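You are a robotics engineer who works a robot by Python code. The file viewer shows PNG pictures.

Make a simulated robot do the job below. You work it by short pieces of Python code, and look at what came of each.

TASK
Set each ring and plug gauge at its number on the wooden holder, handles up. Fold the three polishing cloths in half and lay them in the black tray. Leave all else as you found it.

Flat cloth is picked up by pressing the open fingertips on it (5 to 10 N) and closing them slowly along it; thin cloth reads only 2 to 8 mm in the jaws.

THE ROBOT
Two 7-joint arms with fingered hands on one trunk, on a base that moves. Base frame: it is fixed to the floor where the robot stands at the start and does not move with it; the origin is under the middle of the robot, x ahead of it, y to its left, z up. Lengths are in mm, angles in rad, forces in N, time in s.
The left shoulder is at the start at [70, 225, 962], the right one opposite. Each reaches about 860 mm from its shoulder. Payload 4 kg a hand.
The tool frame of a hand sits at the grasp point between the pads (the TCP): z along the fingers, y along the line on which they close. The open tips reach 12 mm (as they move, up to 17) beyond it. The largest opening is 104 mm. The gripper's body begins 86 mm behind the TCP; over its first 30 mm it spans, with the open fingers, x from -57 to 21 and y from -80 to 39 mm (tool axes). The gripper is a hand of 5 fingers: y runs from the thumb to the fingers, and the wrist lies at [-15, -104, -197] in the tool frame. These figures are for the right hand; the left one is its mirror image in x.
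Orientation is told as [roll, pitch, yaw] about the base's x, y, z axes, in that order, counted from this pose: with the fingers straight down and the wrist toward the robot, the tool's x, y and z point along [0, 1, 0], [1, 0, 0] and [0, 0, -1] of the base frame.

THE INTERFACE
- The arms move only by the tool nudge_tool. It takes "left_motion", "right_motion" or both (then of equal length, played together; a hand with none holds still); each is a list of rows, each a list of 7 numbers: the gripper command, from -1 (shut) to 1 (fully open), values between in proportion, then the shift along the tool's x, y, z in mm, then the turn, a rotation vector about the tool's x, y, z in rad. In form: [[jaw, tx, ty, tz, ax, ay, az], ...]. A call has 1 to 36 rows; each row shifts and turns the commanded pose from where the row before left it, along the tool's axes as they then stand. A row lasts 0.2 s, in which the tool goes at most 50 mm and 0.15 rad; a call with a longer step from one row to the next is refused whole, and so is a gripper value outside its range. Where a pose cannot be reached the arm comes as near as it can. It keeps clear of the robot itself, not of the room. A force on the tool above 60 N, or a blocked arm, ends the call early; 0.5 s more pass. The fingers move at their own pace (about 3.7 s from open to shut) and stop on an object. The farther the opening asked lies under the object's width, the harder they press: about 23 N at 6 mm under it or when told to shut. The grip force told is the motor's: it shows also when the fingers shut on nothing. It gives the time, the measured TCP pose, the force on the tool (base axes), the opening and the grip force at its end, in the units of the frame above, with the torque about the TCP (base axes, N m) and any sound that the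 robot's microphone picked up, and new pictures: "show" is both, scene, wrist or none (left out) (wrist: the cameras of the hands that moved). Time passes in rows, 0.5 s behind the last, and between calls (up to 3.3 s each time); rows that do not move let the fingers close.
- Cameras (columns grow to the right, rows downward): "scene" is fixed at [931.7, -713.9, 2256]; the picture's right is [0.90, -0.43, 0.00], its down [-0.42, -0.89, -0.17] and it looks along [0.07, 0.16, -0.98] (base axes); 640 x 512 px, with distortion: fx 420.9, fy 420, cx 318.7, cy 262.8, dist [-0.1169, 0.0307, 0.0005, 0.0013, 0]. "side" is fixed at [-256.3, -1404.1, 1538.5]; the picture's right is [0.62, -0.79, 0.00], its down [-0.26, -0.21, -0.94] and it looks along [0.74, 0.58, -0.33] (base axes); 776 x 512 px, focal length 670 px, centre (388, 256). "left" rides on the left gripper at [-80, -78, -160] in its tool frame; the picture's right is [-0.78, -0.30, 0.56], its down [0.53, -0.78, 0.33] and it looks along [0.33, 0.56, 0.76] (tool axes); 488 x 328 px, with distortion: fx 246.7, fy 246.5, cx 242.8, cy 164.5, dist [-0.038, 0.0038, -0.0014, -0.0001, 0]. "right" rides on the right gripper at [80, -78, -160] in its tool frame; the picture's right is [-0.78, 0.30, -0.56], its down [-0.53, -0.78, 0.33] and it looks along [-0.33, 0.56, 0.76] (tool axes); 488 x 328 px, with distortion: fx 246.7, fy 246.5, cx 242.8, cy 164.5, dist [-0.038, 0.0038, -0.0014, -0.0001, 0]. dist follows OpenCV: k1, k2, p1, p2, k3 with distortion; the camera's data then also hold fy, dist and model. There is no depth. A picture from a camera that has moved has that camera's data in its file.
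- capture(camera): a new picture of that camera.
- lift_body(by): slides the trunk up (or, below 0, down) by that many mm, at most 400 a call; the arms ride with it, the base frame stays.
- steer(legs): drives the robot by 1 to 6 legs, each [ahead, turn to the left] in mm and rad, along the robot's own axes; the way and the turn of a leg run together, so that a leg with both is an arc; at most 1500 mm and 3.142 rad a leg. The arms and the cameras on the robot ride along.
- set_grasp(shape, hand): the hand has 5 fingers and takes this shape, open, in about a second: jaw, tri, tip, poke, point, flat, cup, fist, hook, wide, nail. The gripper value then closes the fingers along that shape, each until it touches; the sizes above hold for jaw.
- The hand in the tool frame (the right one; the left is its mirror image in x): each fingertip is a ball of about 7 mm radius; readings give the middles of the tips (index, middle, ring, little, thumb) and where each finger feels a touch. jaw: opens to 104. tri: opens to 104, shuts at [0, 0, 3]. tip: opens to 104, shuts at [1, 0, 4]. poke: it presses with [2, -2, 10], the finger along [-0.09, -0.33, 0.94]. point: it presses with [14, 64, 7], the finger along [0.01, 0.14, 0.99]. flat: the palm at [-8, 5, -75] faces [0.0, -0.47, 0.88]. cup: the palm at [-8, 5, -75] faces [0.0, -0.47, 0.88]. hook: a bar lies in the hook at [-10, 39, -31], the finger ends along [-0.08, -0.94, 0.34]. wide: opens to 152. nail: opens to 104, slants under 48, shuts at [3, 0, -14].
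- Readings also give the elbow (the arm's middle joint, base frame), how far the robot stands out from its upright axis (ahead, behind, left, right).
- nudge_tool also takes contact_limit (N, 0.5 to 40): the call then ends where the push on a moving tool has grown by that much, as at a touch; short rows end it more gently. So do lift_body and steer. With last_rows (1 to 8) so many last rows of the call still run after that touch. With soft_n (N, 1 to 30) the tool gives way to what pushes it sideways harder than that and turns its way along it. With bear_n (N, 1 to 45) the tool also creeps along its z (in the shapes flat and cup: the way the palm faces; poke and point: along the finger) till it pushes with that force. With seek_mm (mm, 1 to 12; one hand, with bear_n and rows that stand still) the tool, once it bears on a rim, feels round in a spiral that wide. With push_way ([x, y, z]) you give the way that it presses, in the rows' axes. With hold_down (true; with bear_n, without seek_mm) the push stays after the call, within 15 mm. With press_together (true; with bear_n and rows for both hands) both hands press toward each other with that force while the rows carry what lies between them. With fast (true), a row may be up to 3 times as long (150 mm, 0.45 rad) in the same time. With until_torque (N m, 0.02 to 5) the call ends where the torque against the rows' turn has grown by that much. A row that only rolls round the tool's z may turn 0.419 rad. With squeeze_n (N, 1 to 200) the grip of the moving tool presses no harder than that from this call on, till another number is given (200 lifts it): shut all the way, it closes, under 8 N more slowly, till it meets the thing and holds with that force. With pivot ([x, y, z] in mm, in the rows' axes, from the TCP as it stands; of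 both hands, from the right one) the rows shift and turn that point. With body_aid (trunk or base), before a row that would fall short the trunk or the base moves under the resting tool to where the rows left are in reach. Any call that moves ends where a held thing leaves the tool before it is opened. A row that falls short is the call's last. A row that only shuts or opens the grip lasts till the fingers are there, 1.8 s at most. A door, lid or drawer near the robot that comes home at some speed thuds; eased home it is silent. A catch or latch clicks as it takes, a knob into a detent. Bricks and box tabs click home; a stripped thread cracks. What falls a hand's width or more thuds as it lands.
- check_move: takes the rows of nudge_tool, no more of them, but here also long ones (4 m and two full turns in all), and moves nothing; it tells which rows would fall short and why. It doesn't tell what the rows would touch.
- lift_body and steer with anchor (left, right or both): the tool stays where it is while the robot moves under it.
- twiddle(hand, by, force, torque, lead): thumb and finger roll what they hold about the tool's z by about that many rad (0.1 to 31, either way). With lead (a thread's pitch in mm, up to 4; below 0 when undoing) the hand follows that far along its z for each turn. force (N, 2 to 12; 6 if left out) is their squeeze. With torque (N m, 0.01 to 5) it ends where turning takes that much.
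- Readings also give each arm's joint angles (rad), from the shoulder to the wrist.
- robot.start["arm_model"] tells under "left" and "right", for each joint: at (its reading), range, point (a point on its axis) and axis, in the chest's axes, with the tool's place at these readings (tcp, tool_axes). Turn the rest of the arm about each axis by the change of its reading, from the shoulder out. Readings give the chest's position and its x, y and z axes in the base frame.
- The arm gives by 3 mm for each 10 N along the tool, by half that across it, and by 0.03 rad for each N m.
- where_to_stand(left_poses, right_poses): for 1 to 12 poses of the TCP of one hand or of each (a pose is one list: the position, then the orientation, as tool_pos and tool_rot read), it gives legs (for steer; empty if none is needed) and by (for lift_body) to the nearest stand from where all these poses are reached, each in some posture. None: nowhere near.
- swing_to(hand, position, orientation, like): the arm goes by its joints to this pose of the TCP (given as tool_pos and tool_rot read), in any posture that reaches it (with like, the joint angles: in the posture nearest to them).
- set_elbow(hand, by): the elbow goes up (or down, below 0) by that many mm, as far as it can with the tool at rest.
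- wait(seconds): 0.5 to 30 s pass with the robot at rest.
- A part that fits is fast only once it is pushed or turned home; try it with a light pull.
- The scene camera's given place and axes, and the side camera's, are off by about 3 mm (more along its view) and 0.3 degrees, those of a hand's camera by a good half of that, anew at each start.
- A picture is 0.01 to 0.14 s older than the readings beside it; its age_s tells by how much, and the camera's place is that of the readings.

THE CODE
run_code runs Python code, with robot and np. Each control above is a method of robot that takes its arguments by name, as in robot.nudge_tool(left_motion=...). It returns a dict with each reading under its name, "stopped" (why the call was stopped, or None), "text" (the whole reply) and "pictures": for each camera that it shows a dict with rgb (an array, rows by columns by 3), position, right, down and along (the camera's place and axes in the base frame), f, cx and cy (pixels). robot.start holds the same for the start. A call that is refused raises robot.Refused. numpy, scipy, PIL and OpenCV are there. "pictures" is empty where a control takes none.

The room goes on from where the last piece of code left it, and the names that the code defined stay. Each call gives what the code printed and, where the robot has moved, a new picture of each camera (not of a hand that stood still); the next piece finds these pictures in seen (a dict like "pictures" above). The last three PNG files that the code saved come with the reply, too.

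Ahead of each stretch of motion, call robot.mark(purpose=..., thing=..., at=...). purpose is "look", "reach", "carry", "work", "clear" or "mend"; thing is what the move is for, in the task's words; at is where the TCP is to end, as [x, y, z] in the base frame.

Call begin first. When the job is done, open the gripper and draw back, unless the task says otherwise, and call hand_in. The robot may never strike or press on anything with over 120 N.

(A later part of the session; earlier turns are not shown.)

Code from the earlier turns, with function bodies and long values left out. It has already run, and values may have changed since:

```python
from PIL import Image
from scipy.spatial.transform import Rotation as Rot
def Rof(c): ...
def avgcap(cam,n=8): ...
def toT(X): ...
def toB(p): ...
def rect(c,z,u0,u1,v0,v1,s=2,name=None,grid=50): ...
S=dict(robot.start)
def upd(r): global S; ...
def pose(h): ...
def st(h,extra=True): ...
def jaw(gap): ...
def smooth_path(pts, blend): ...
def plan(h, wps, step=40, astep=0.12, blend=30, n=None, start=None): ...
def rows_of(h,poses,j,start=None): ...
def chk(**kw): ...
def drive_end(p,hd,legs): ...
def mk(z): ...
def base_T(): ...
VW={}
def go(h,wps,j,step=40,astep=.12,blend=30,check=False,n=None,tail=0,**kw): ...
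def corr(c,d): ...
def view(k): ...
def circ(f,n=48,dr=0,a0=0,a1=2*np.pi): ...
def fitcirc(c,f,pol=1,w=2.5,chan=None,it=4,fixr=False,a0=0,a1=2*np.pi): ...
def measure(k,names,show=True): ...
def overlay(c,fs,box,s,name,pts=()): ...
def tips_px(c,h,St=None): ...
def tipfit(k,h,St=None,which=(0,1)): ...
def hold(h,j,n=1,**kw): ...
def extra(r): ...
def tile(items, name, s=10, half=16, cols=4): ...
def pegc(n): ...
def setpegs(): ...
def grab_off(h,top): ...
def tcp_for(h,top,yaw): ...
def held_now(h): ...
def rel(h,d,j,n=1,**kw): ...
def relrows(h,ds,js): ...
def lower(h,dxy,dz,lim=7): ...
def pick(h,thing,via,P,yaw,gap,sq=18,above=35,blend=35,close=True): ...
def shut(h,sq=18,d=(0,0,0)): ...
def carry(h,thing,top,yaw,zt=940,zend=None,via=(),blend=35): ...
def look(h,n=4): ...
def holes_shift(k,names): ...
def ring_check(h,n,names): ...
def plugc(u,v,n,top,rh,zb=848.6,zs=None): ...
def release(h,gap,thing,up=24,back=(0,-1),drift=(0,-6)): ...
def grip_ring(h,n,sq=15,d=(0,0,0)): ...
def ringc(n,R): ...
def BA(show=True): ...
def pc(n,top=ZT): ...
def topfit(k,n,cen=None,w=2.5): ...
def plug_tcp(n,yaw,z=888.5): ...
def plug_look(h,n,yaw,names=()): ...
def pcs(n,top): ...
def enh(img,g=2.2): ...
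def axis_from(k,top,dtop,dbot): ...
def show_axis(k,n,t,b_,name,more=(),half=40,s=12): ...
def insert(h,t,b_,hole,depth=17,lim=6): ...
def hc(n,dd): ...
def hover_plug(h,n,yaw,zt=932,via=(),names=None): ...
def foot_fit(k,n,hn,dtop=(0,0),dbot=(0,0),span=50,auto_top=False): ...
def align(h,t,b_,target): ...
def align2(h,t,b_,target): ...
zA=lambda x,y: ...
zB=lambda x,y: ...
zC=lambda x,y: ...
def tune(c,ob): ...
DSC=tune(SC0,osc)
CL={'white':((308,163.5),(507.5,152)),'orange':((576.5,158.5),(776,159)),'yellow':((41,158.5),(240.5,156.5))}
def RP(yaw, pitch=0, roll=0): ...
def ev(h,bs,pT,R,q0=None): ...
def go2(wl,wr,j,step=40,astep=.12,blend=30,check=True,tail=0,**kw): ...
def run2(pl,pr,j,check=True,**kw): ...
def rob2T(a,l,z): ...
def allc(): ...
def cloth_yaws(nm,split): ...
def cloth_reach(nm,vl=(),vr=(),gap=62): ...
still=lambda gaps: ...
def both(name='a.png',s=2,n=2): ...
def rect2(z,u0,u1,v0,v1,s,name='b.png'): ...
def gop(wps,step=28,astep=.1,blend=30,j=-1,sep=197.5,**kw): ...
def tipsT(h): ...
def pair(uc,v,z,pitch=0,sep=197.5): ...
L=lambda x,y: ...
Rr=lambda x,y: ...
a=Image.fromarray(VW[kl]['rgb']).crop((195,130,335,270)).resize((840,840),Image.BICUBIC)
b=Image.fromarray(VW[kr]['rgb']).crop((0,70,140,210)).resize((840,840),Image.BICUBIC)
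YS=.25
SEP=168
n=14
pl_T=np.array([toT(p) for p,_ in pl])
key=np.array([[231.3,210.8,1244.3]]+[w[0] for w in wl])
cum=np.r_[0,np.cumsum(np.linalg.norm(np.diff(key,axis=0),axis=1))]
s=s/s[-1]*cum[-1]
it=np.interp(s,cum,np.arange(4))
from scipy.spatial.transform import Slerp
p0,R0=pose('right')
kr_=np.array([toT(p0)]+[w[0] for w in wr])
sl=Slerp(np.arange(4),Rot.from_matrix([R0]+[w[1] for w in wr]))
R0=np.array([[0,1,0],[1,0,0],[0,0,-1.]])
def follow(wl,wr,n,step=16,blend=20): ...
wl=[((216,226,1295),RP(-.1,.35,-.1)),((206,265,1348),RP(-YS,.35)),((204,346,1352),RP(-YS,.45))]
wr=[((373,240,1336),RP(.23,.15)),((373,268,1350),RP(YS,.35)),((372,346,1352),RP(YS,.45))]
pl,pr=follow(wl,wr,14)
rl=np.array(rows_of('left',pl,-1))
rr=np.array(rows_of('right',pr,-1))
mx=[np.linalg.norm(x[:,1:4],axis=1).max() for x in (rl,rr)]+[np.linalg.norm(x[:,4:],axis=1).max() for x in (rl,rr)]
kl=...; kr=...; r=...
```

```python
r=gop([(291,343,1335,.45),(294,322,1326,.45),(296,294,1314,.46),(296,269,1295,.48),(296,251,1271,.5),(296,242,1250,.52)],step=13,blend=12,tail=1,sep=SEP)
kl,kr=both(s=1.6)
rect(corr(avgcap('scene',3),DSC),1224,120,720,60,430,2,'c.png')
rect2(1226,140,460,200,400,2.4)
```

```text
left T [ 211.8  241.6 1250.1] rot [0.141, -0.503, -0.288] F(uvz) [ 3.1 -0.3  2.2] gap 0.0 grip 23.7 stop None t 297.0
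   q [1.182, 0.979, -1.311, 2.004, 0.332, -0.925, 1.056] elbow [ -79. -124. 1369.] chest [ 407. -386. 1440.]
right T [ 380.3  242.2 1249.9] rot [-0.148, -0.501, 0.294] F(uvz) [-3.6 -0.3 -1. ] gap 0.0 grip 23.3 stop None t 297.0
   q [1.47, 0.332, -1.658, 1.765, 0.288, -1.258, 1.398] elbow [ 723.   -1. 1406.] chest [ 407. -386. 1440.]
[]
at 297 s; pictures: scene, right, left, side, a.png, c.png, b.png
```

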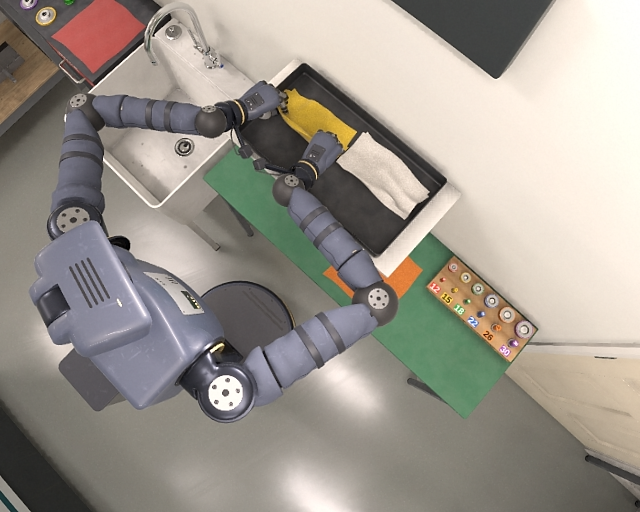

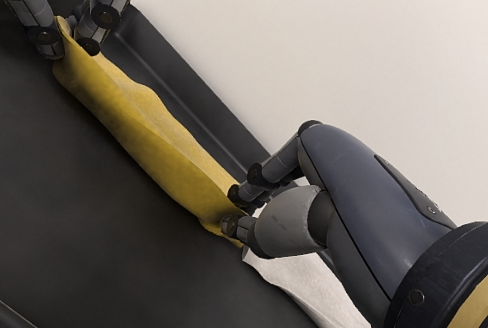

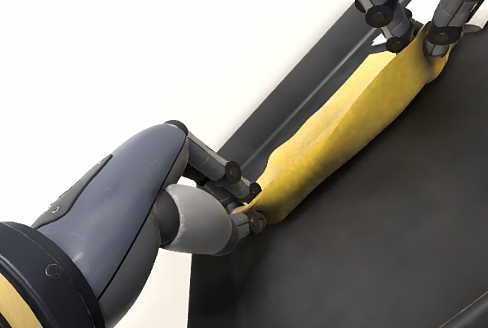

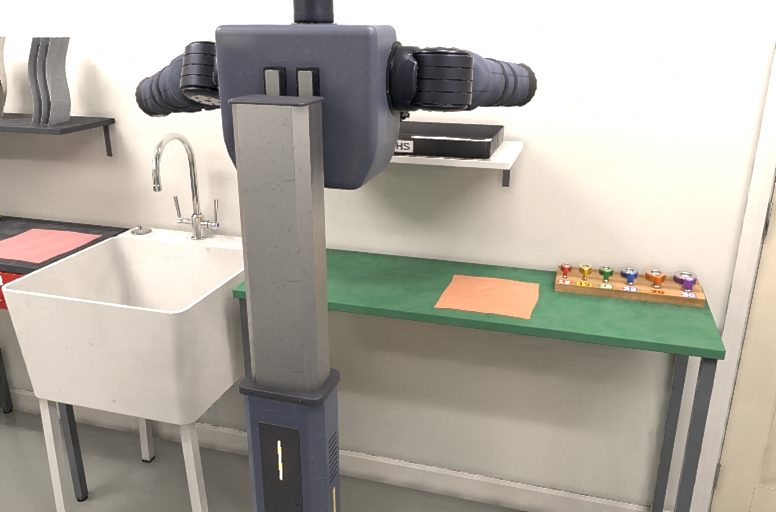

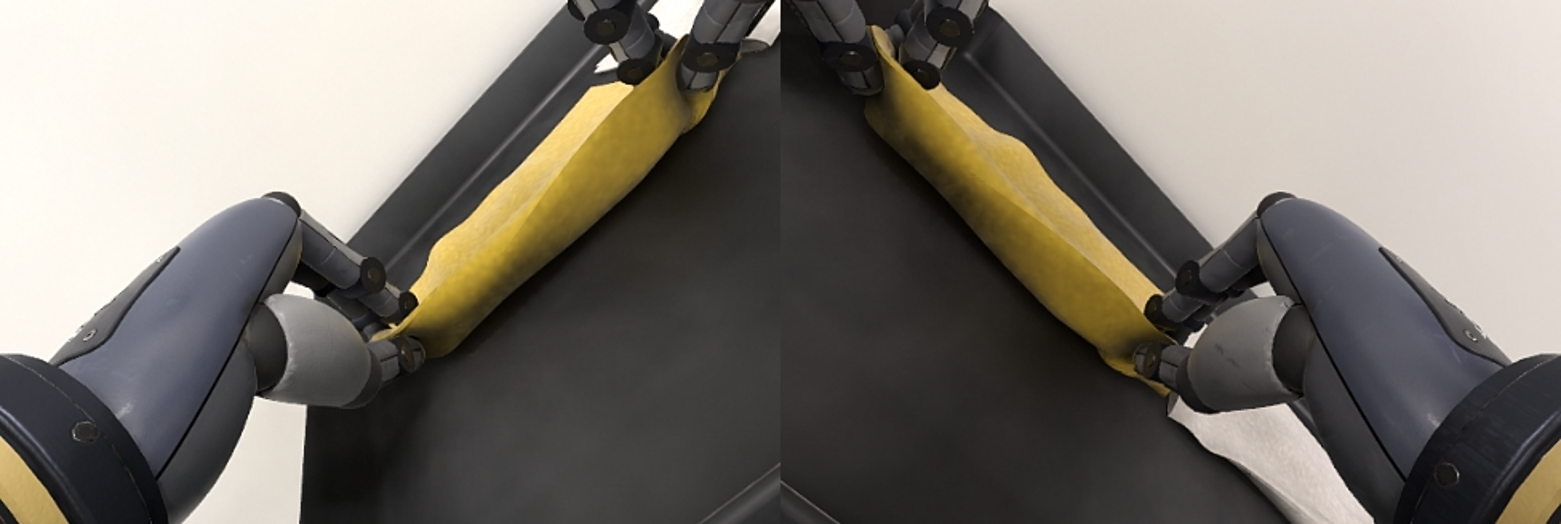

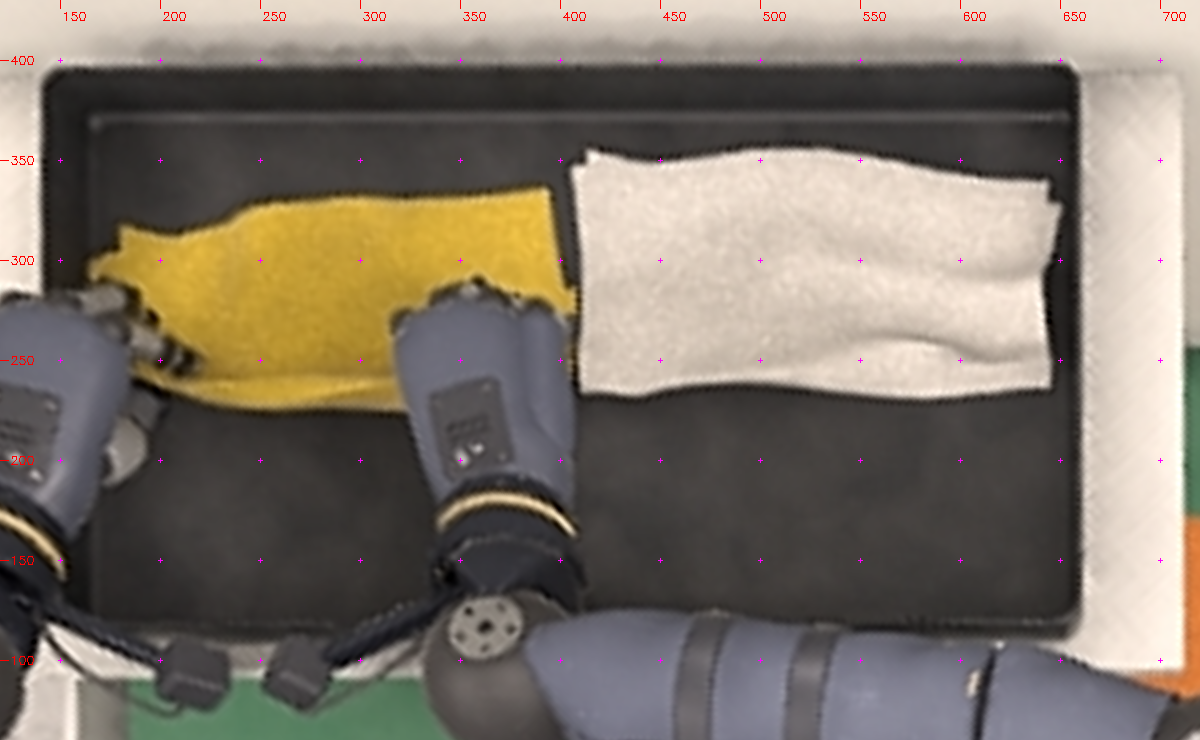

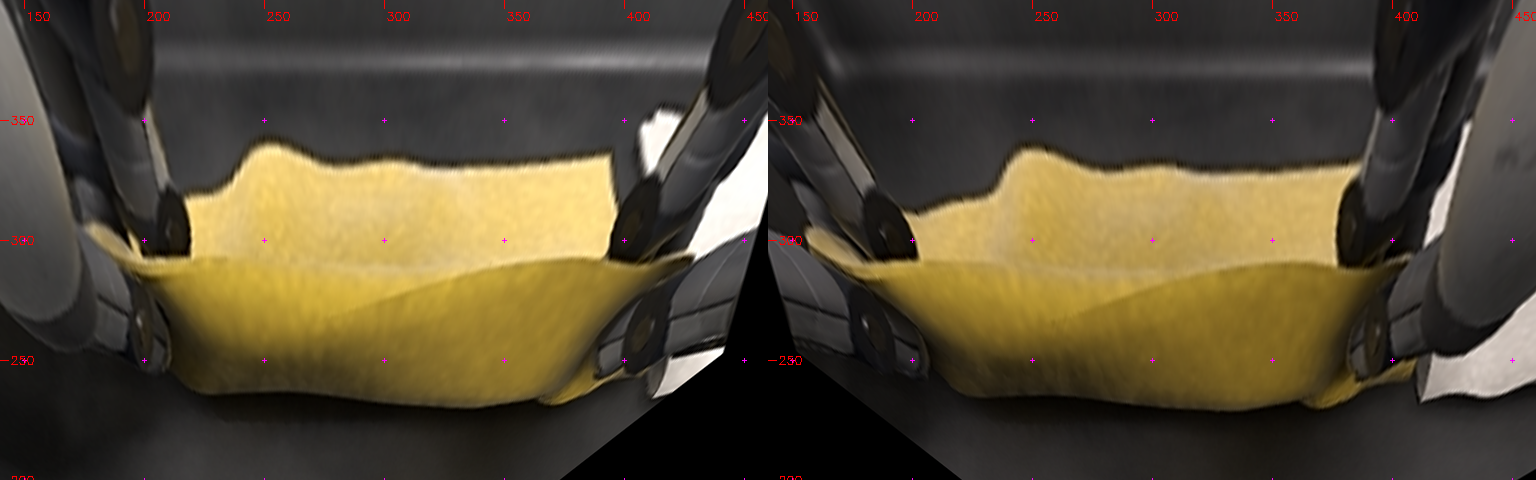

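```python
r=gop([(297,225,1258,.56),(298,202,1254,.6)],step=8,blend=10,tail=1,sep=SEP)
kl,kr=both(s=1.6)
rect(corr(avgcap('scene',4),DSC),1224,140,460,130,380,3.5,'c.png')
rect2(1226,140,460,160,360,2.4)
```

```text
left T [ 213.7  203.1 1253.9] rot [0.173, -0.576, -0.3] F(uvz) [1.1 0.  0.5] gap 0.0 grip 23.0 stop None t 299.3
   q [1.094, 1.049, -1.285, 2.175, 0.157, -0.993, 1.157] elbow [ -92. -148. 1361.] chest [ 407. -385. 1439.]
right T [ 381.7  203.  1253.2] rot [-0.162, -0.576, 0.294] F(uvz) [-1.9  1.  -2.7] gap 0.0 grip 22.7 stop None t 299.3
   q [1.449, 0.353, -1.686, 1.93, 0.162, -1.403, 1.48] elbow [ 730.   -5. 1398.] chest [ 407. -385. 1439.]
[]
at 299 s; pictures: scene, right, left, side, a.png, c.png, b.png
```

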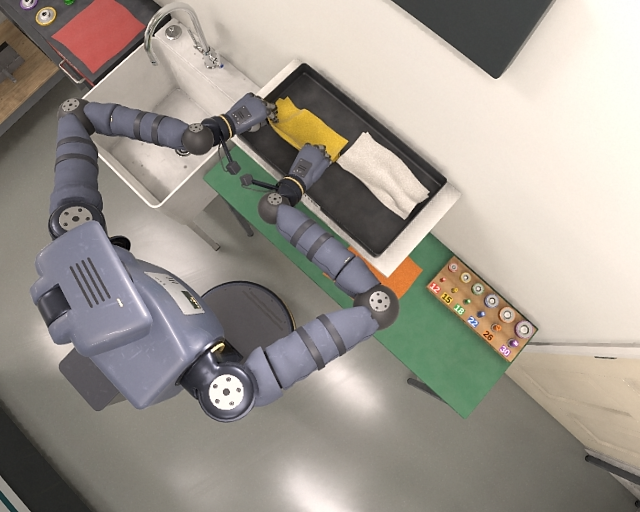

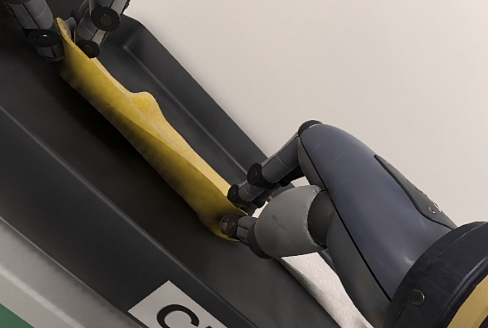

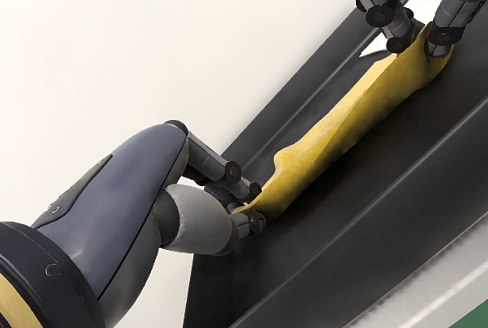

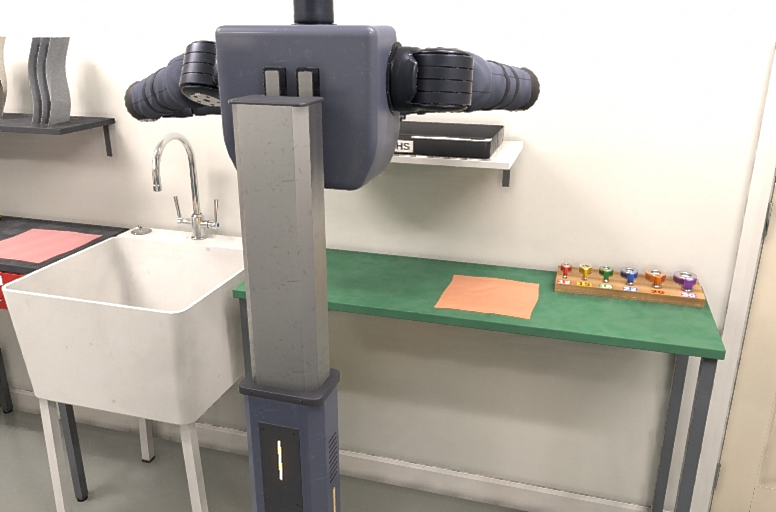

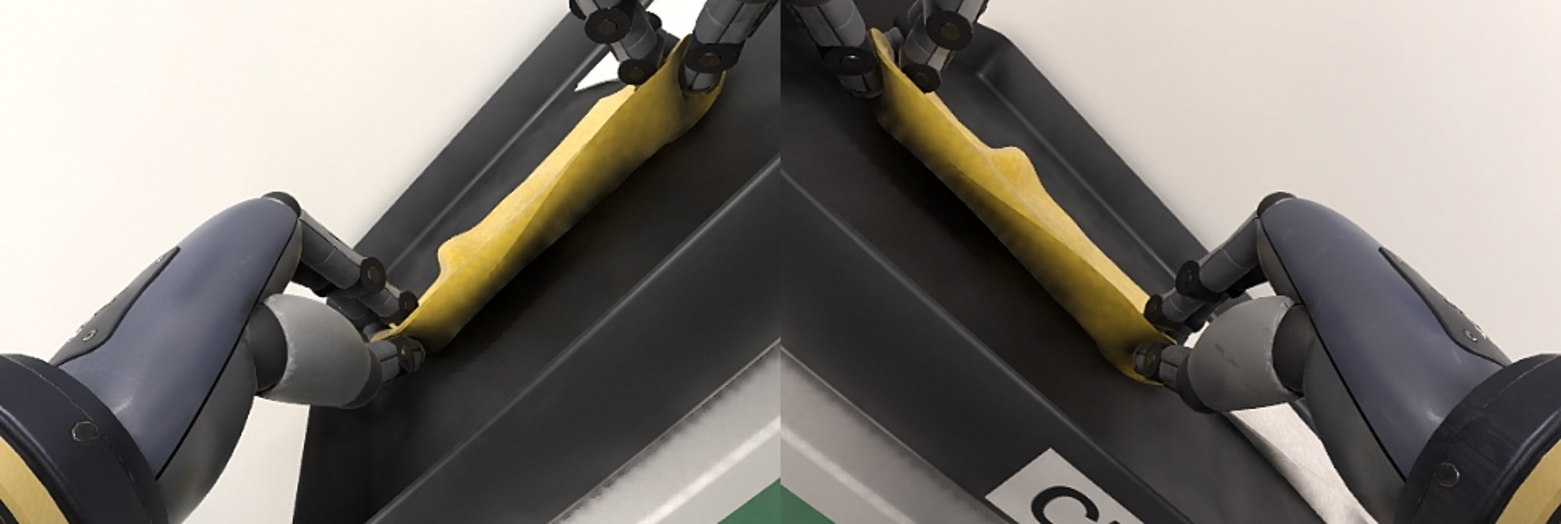

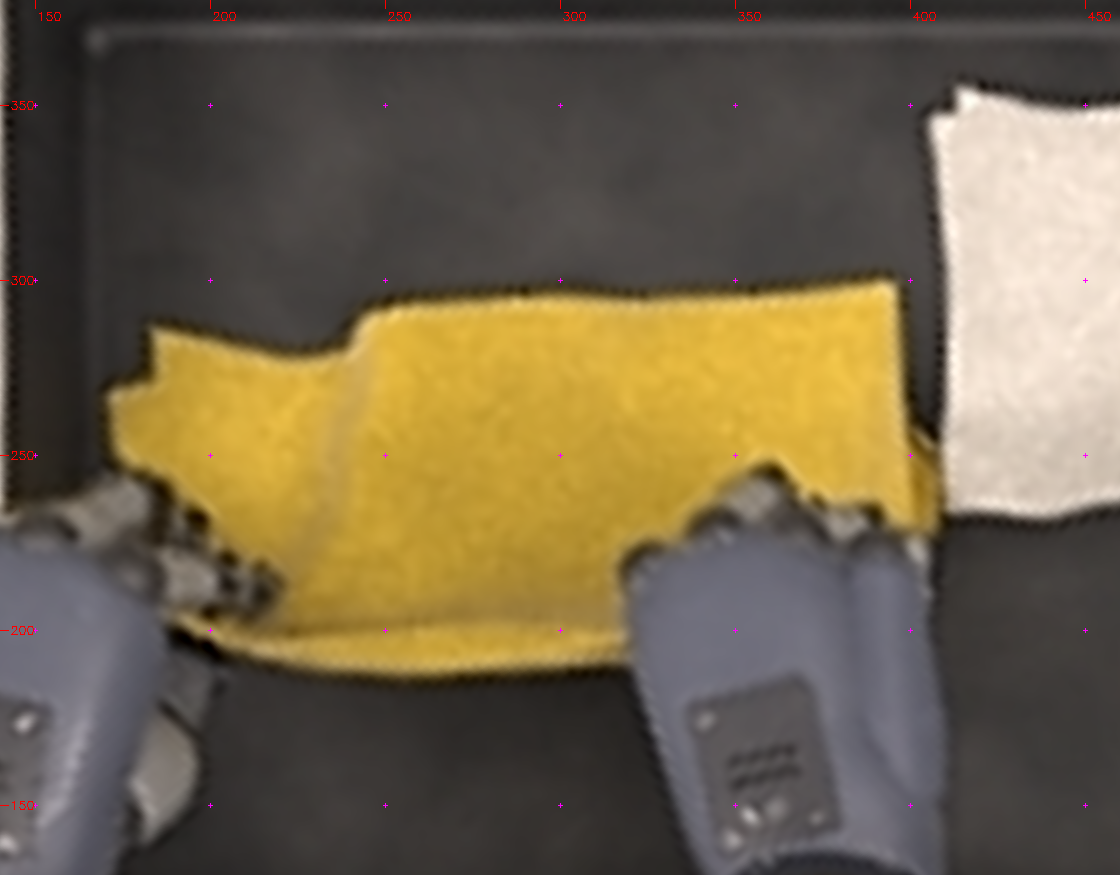

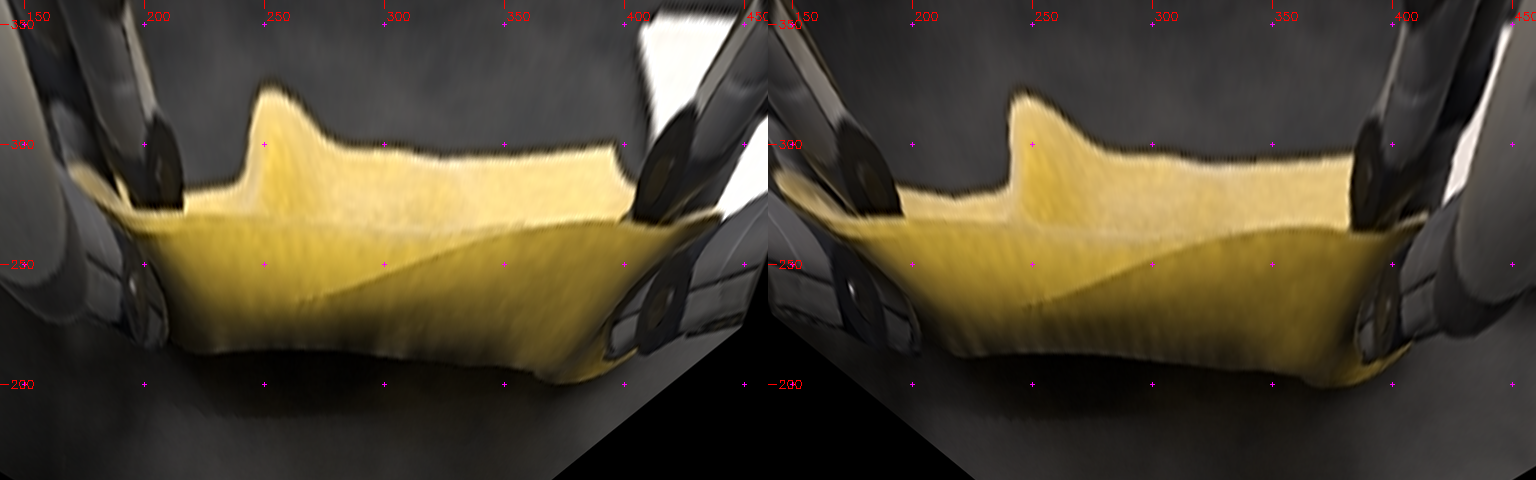

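```python
robot.mark(purpose='clear',thing='yellow polishing cloth',at=toB([298-SEP/2,150,1320]).tolist())
r=upd(robot.nudge_tool(left_motion=still([26]),right_motion=still([26]))); st('left'); st('right'); extra(r)
r=gop([(298,184,1263,.55),(298,168,1292,.45),(298,150,1320,.3)],step=13,blend=10,j=jaw(26),sep=SEP)
kl,kr=both(s=1.6)
rect(corr(avgcap('scene',4),DSC),1224,140,460,130,380,3.5,'c.png')
rect2(1226,140,460,130,340,2.4)
```

```text
left T [ 213.7  202.9 1254.1] rot [0.173, -0.576, -0.3] F(uvz) [ 0.6 -0.1  0.6] gap 27.3 grip 0.1 stop None t 300.6
   q [1.094, 1.049, -1.285, 2.175, 0.157, -0.993, 1.157] elbow [ -92. -148. 1361.] chest [ 407. -385. 1439.]
right T [ 381.9  202.8 1253.4] rot [-0.162, -0.576, 0.294] F(uvz) [-1.3  1.1 -2.7] gap 27.9 grip 0.1 stop None t 300.6
   q [1.449, 0.353, -1.686, 1.93, 0.162, -1.403, 1.48] elbow [ 730.   -5. 1398.] chest [ 407. -385. 1439.]
['left_mean force: [0.22, -0.77, 0.52]', 'right_mean force: [0.36, 1.74, -2.72]']
left T [ 213.5  149.1 1319.7] rot [0.075, -0.29, -0.262] F(uvz) [ 1.4 -0.3 -0.9] gap 27.2 grip 0.0 stop None t 302.6
   q [1.396, 1.077, -1.215, 2.243, 0.85, -1.248, 0.937] elbow [ -98. -140. 1414.] chest [ 407. -385. 1437.]
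right T [ 381.9  148.6 1319.9] rot [-0.073, -0.3, 0.259] F(uvz) [-0.7  0.3 -3.1] gap 27.8 grip 0.1 stop None t 302.6
   q [1.592, 0.358, -1.459, 2.004, 0.698, -1.538, 1.337] elbow [ 732.   -2. 1446.] chest [ 407. -385. 1437.]
[]
at 303 s; pictures: scene, right, left, side, a.png, c.png, b.png
```

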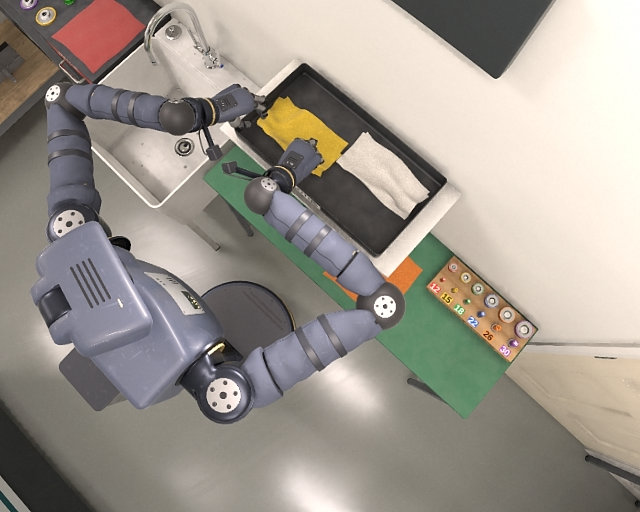

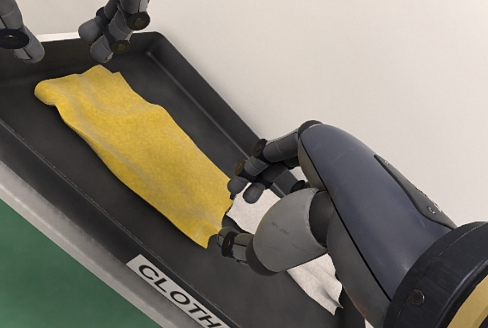

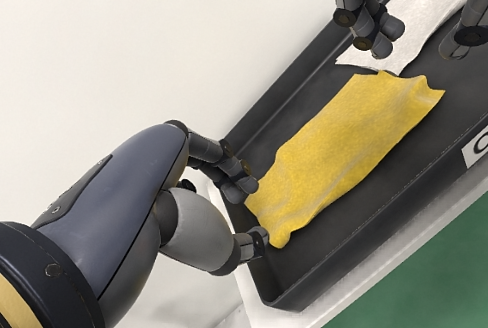

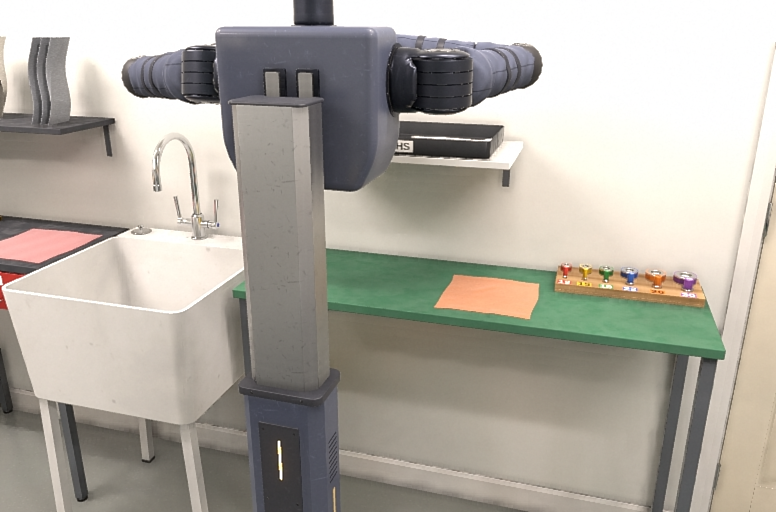

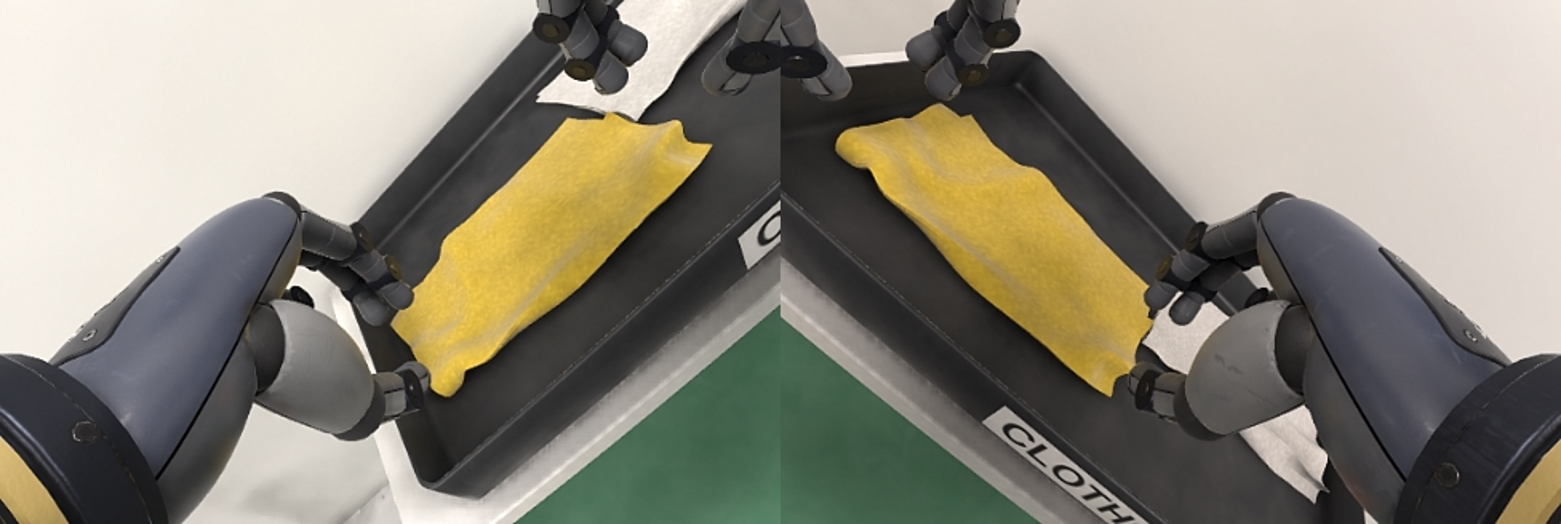

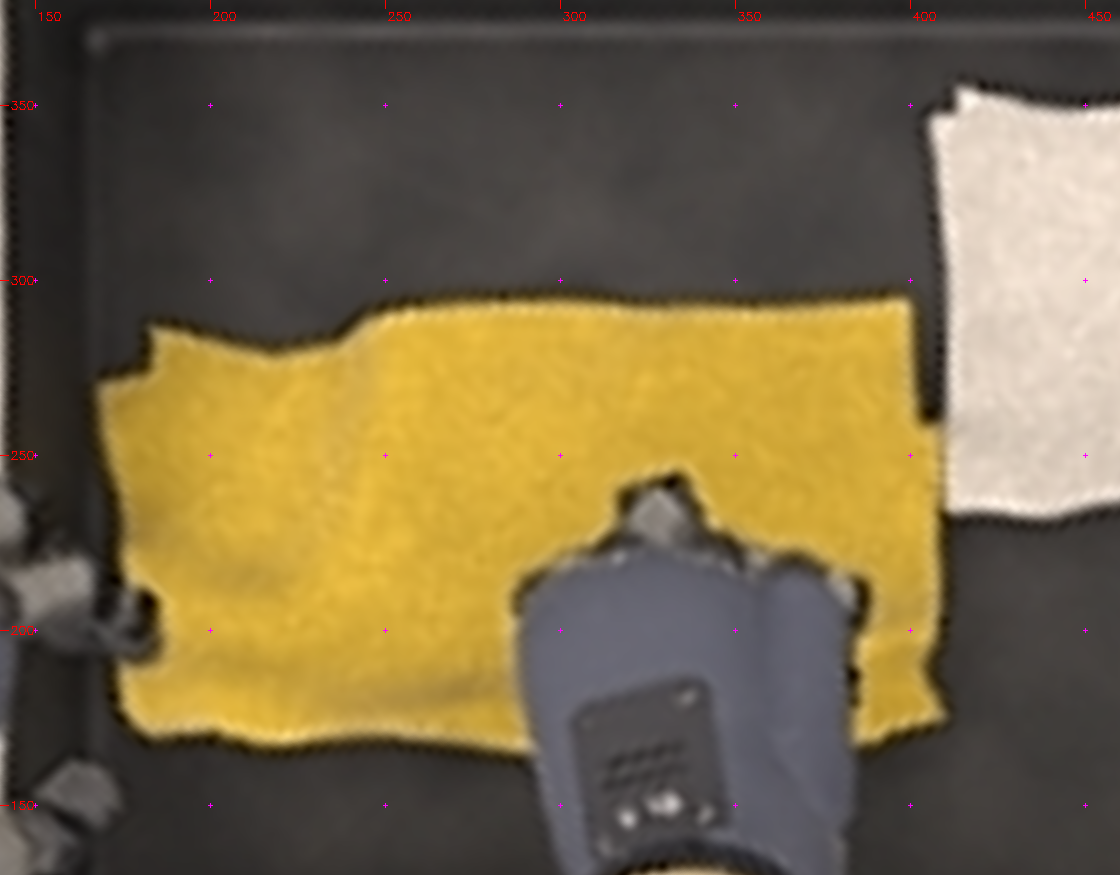

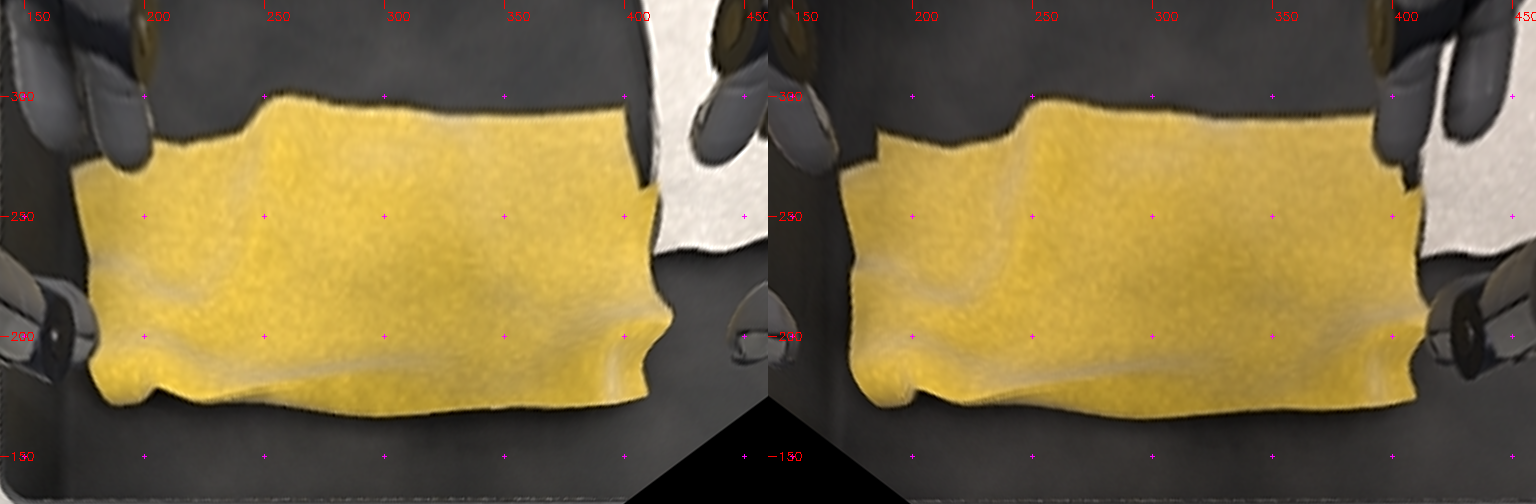

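```python
kl=look('left',5); kr=look('right',5)
a=Image.fromarray(VW[kl]['rgb']).crop((335,50,455,150)).resize((960,800),Image.BICUBIC)
b=Image.fromarray(VW[kr]['rgb']).crop((165,165,255,265)).resize((720,800),Image.BICUBIC)
Image.fromarray(np.concatenate([np.array(a),np.array(b)],1)).save('a.png')
rect(corr(avgcap('scene',8),DSC),1226,350,450,150,320,6,'c.png')
```

```text
at 303 s; pictures: a.png, c.png
```

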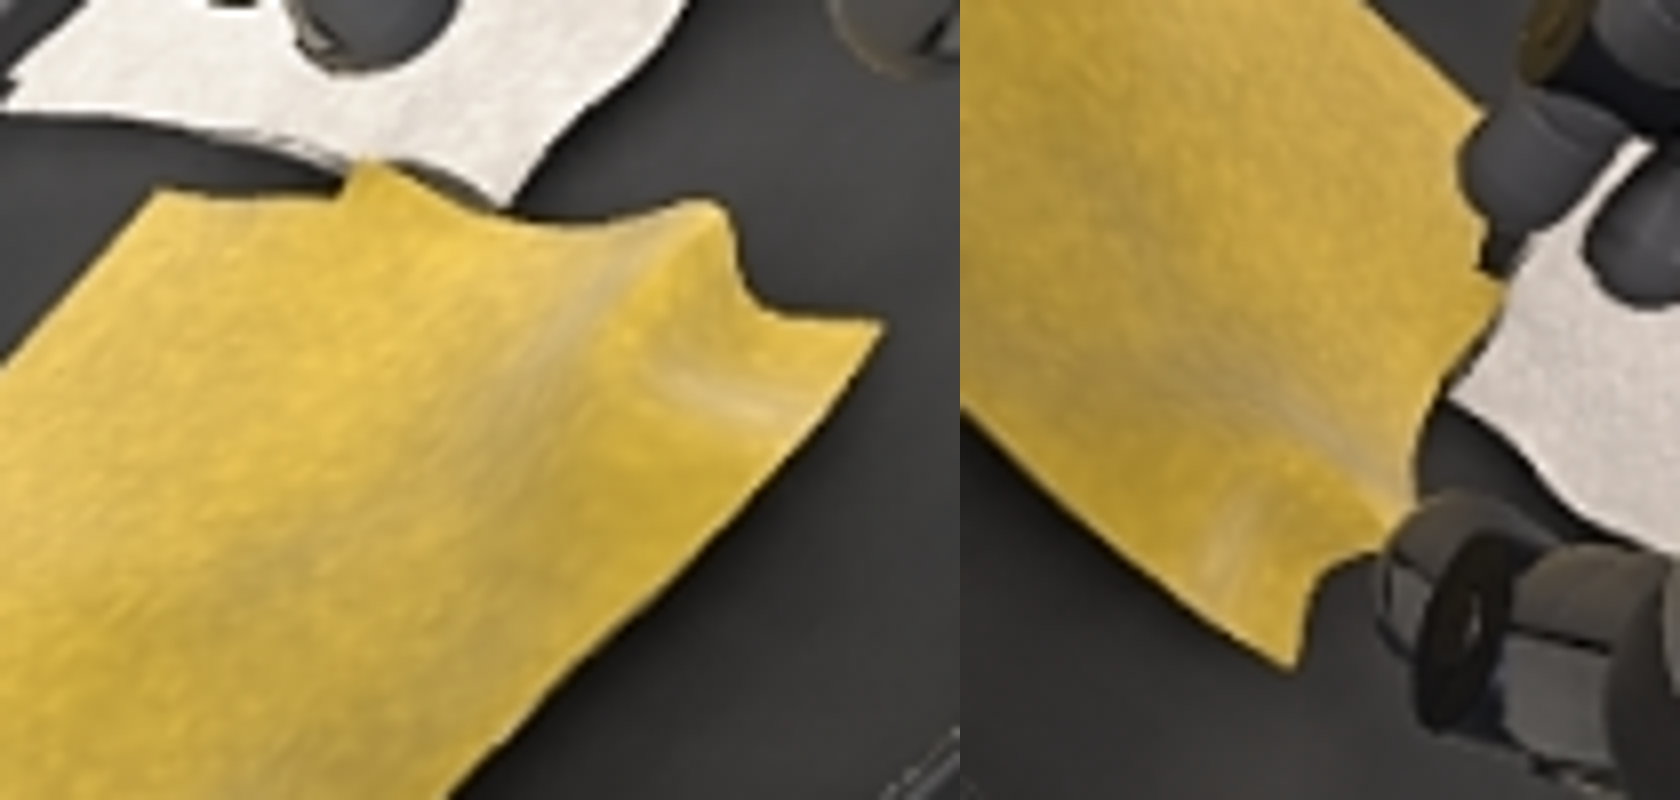

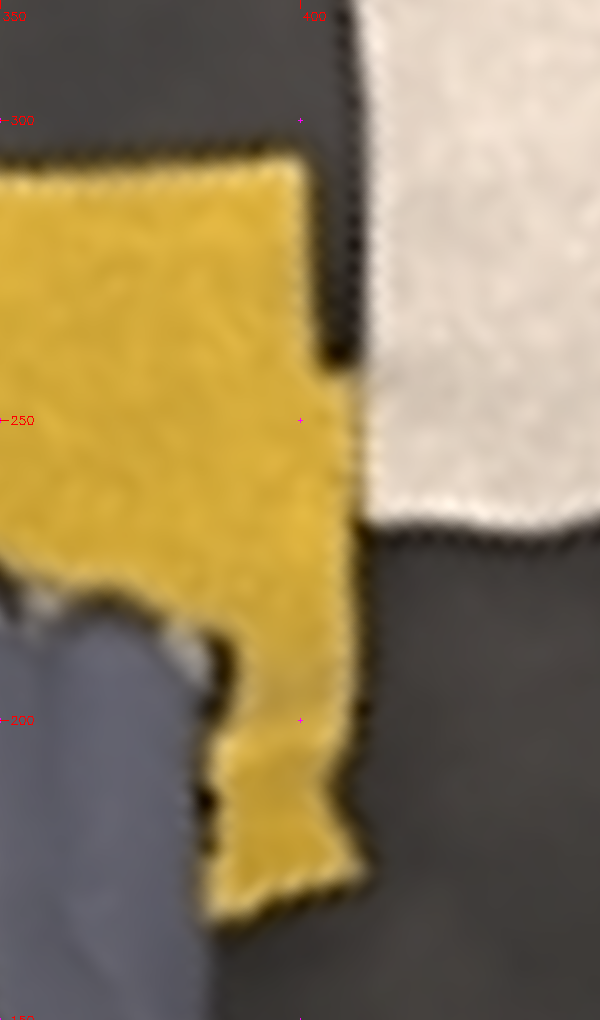

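```python
YS=.17; SEP=190
CL['orange']=((581,161),(771,168))
robot.mark(purpose='reach',thing='orange polishing cloth',at=toB([581,161,861]).tolist())
r=gop([(380,60,1324,.1),(676,20,1322,0)],step=42,blend=60,j=jaw(26),sep=SEP)
if r is not None and r['stopped'] is None:
    Image.fromarray(r['pictures']['scene']['rgb']).save('b.png') if r['pictures'] else None
    rect(corr(avgcap('scene',4),DSC),1226,120,720,60,430,2,'c.png')
    kl,kr=both(s=1.6)
    print(S['left_elbow'],S['right_elbow'])
```

```text
left T [ 582.5   20.7 1322.6] rot [-0.002, -0.004, -0.173] F(uvz) [ 0.9 -1.1 -0.2] gap 27.2 grip 0.1 stop None t 306.2
   q [1.861, -0.133, -1.541, 1.747, 1.21, -1.606, 1.719] elbow [ 248.   -4. 1532.] chest [ 407. -385. 1439.]
right T [ 772.2   21.1 1323.3] rot [-0.003, 0.003, 0.168] F(uvz) [-2.3  2.2  0.5] gap 27.7 grip 0.1 stop None t 306.2
   q [1.508, 1.676, -1.203, 2.279, 1.494, -1.22, 0.469] elbow [ 962. -336. 1447.] chest [ 407. -385. 1439.]
[]
[887.0, -264.0, 1532.0] [840.0, -1050.0, 1447.0]
at 306 s; pictures: scene, right, left, side, c.png, a.png
```

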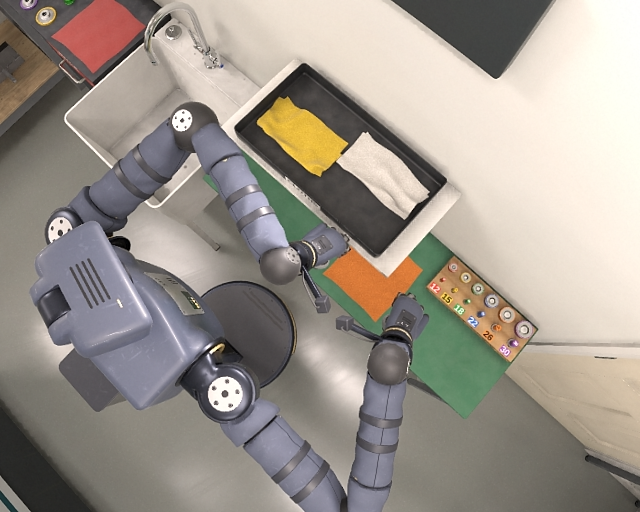

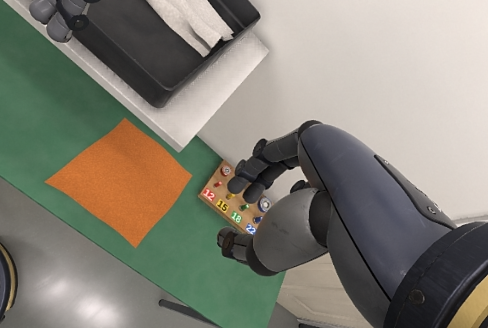

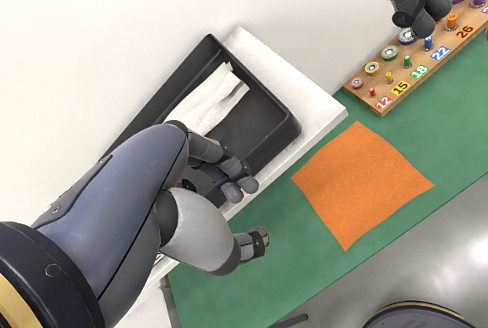

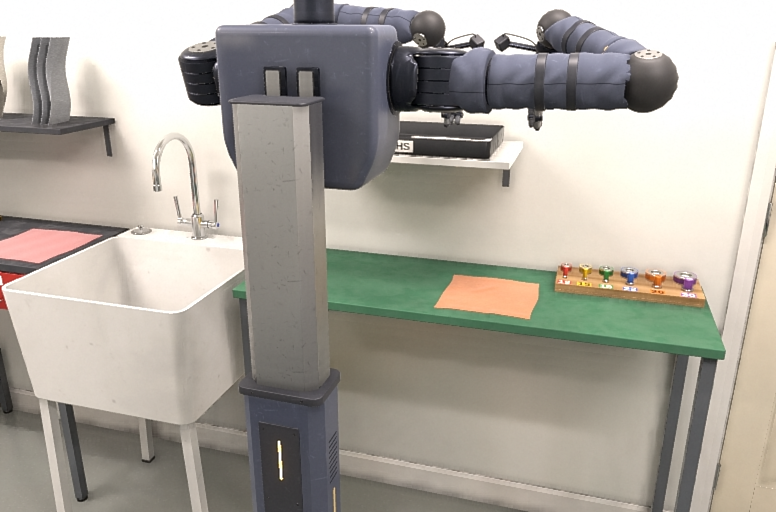

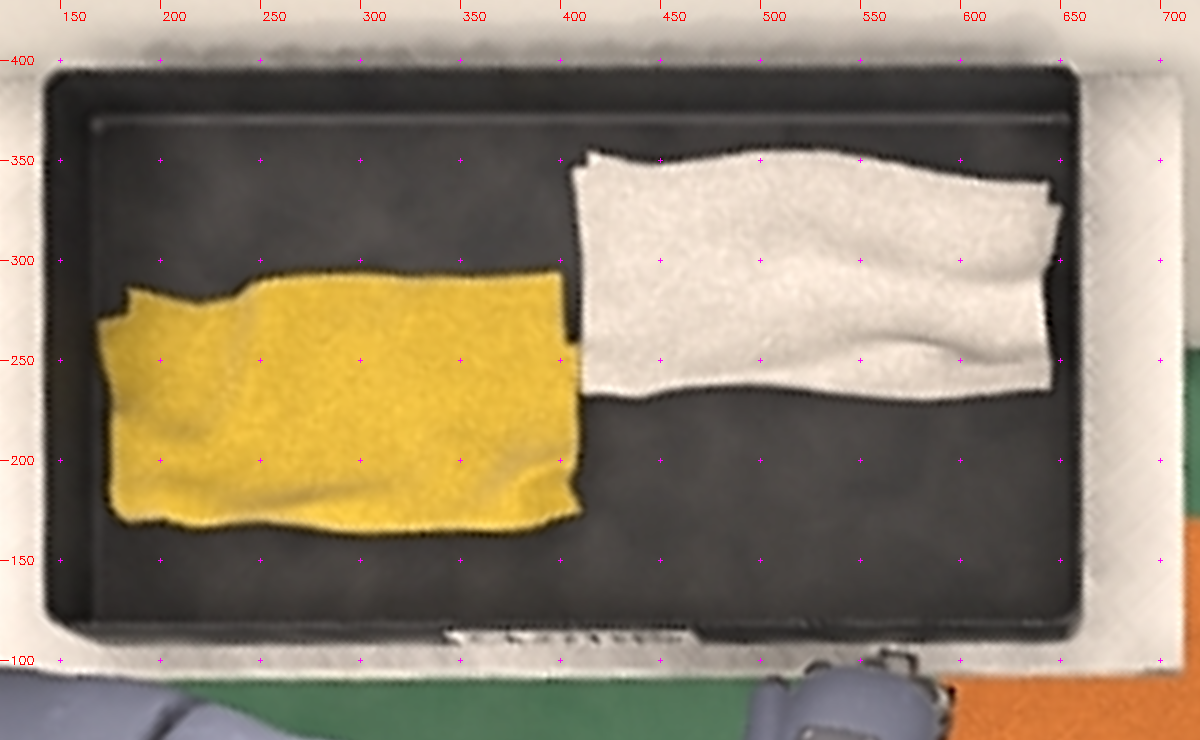

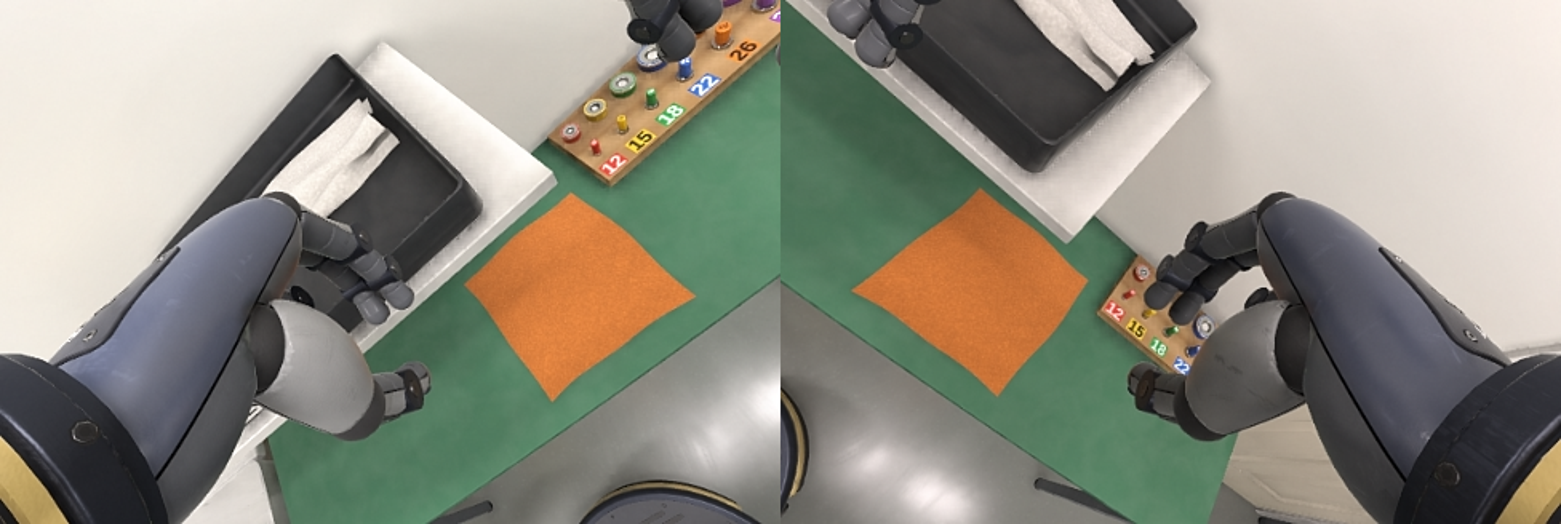

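```python
for pit in (-.2,-.35,-.5):
    ww=[pair(*w,sep=SEP) for w in [(534,40,1322,0),(534,170,1292,pit/2),(534,222,1254,pit),(534,245,1262,pit)]]
    pl=[(toB(w[0][0]),w[0][1]) for w in ww]; pr=[(toB(w[1][0]),w[1][1]) for w in ww]
    print(pit,robot.check_move(left_motion=rows_of('left',pl,-1),right_motion=rows_of('right',pr,-1))['text'][:330].replace('\n',' | '))
print([j['range'] for j in robot.start['arm_model']['left']['joints']] if 'joints' in robot.start['arm_model']['left'] else robot.start['arm_model']['left'].keys())
r=upd(robot.lift_body(by=-338)); st('left'); st('right'); extra(r)
kl,kr=both(s=1.6)
rect2(850,520,840,0,320,2.4)
```

```text
-0.2 every row is in reach | left fingertips at the last pose, as now bent (base frame): [[1207.0, -353.0, 1254.0], [1204.0, -337.0, 1254.0], [1186.0, -322.0, 1316.0], [1184.0, -311.0, 1323.0], [1166.0, -353.0, 1263.0]] | right fingertips at the last pose, as now bent (base frame): [[1269.0, -509.0, 1254.0], [1278.0, -522.0, 1254.0], [12
-0.35 every row is in reach | left fingertips at the last pose, as now bent (base frame): [[1206.0, -353.0, 1252.0], [1203.0, -338.0, 1251.0], [1193.0, -319.0, 1314.0], [1192.0, -307.0, 1320.0], [1166.0, -353.0, 1266.0]] | right fingertips at the last pose, as now bent (base frame): [[1268.0, -509.0, 1252.0], [1277.0, -522.0, 1251.0], [12
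-0.5 every row is in reach | left fingertips at the last pose, as now bent (base frame): [[1204.0, -354.0, 1249.0], [1201.0, -338.0, 1248.0], [1200.0, -316.0, 1311.0], [1200.0, -304.0, 1317.0], [1167.0, -353.0, 1269.0]] | right fingertips at the last pose, as now bent (base frame): [[1266.0, -510.0, 1250.0], [1275.0, -523.0, 1248.0], [12
dict_keys(['at', 'range', 'point', 'axis', 'slides', 'tcp', 'tool_axes'])
left T [582.9  20.4 985. ] rot [-0.002, -0.004, -0.173] F(uvz) [ 1.4 -0.   0.9] gap 27.2 grip 0.1 stop None t 310.7
   q [1.862, -0.133, -1.539, 1.745, 1.213, -1.607, 1.717] elbow [ 248.   -4. 1194.] chest [ 407. -385. 1100.]
right T [772.8  21.2 985.2] rot [-0.003, 0.005, 0.168] F(uvz) [-1.5  1.  -1.2] gap 27.7 grip 0.1 stop None t 310.7
   q [1.499, 1.674, -1.19, 2.276, 1.497, -1.223, 0.469] elbow [ 963. -335. 1109.] chest [ 407. -385. 1100.]
[]
at 311 s; pictures: scene, right, left, side, a.png, b.png
```

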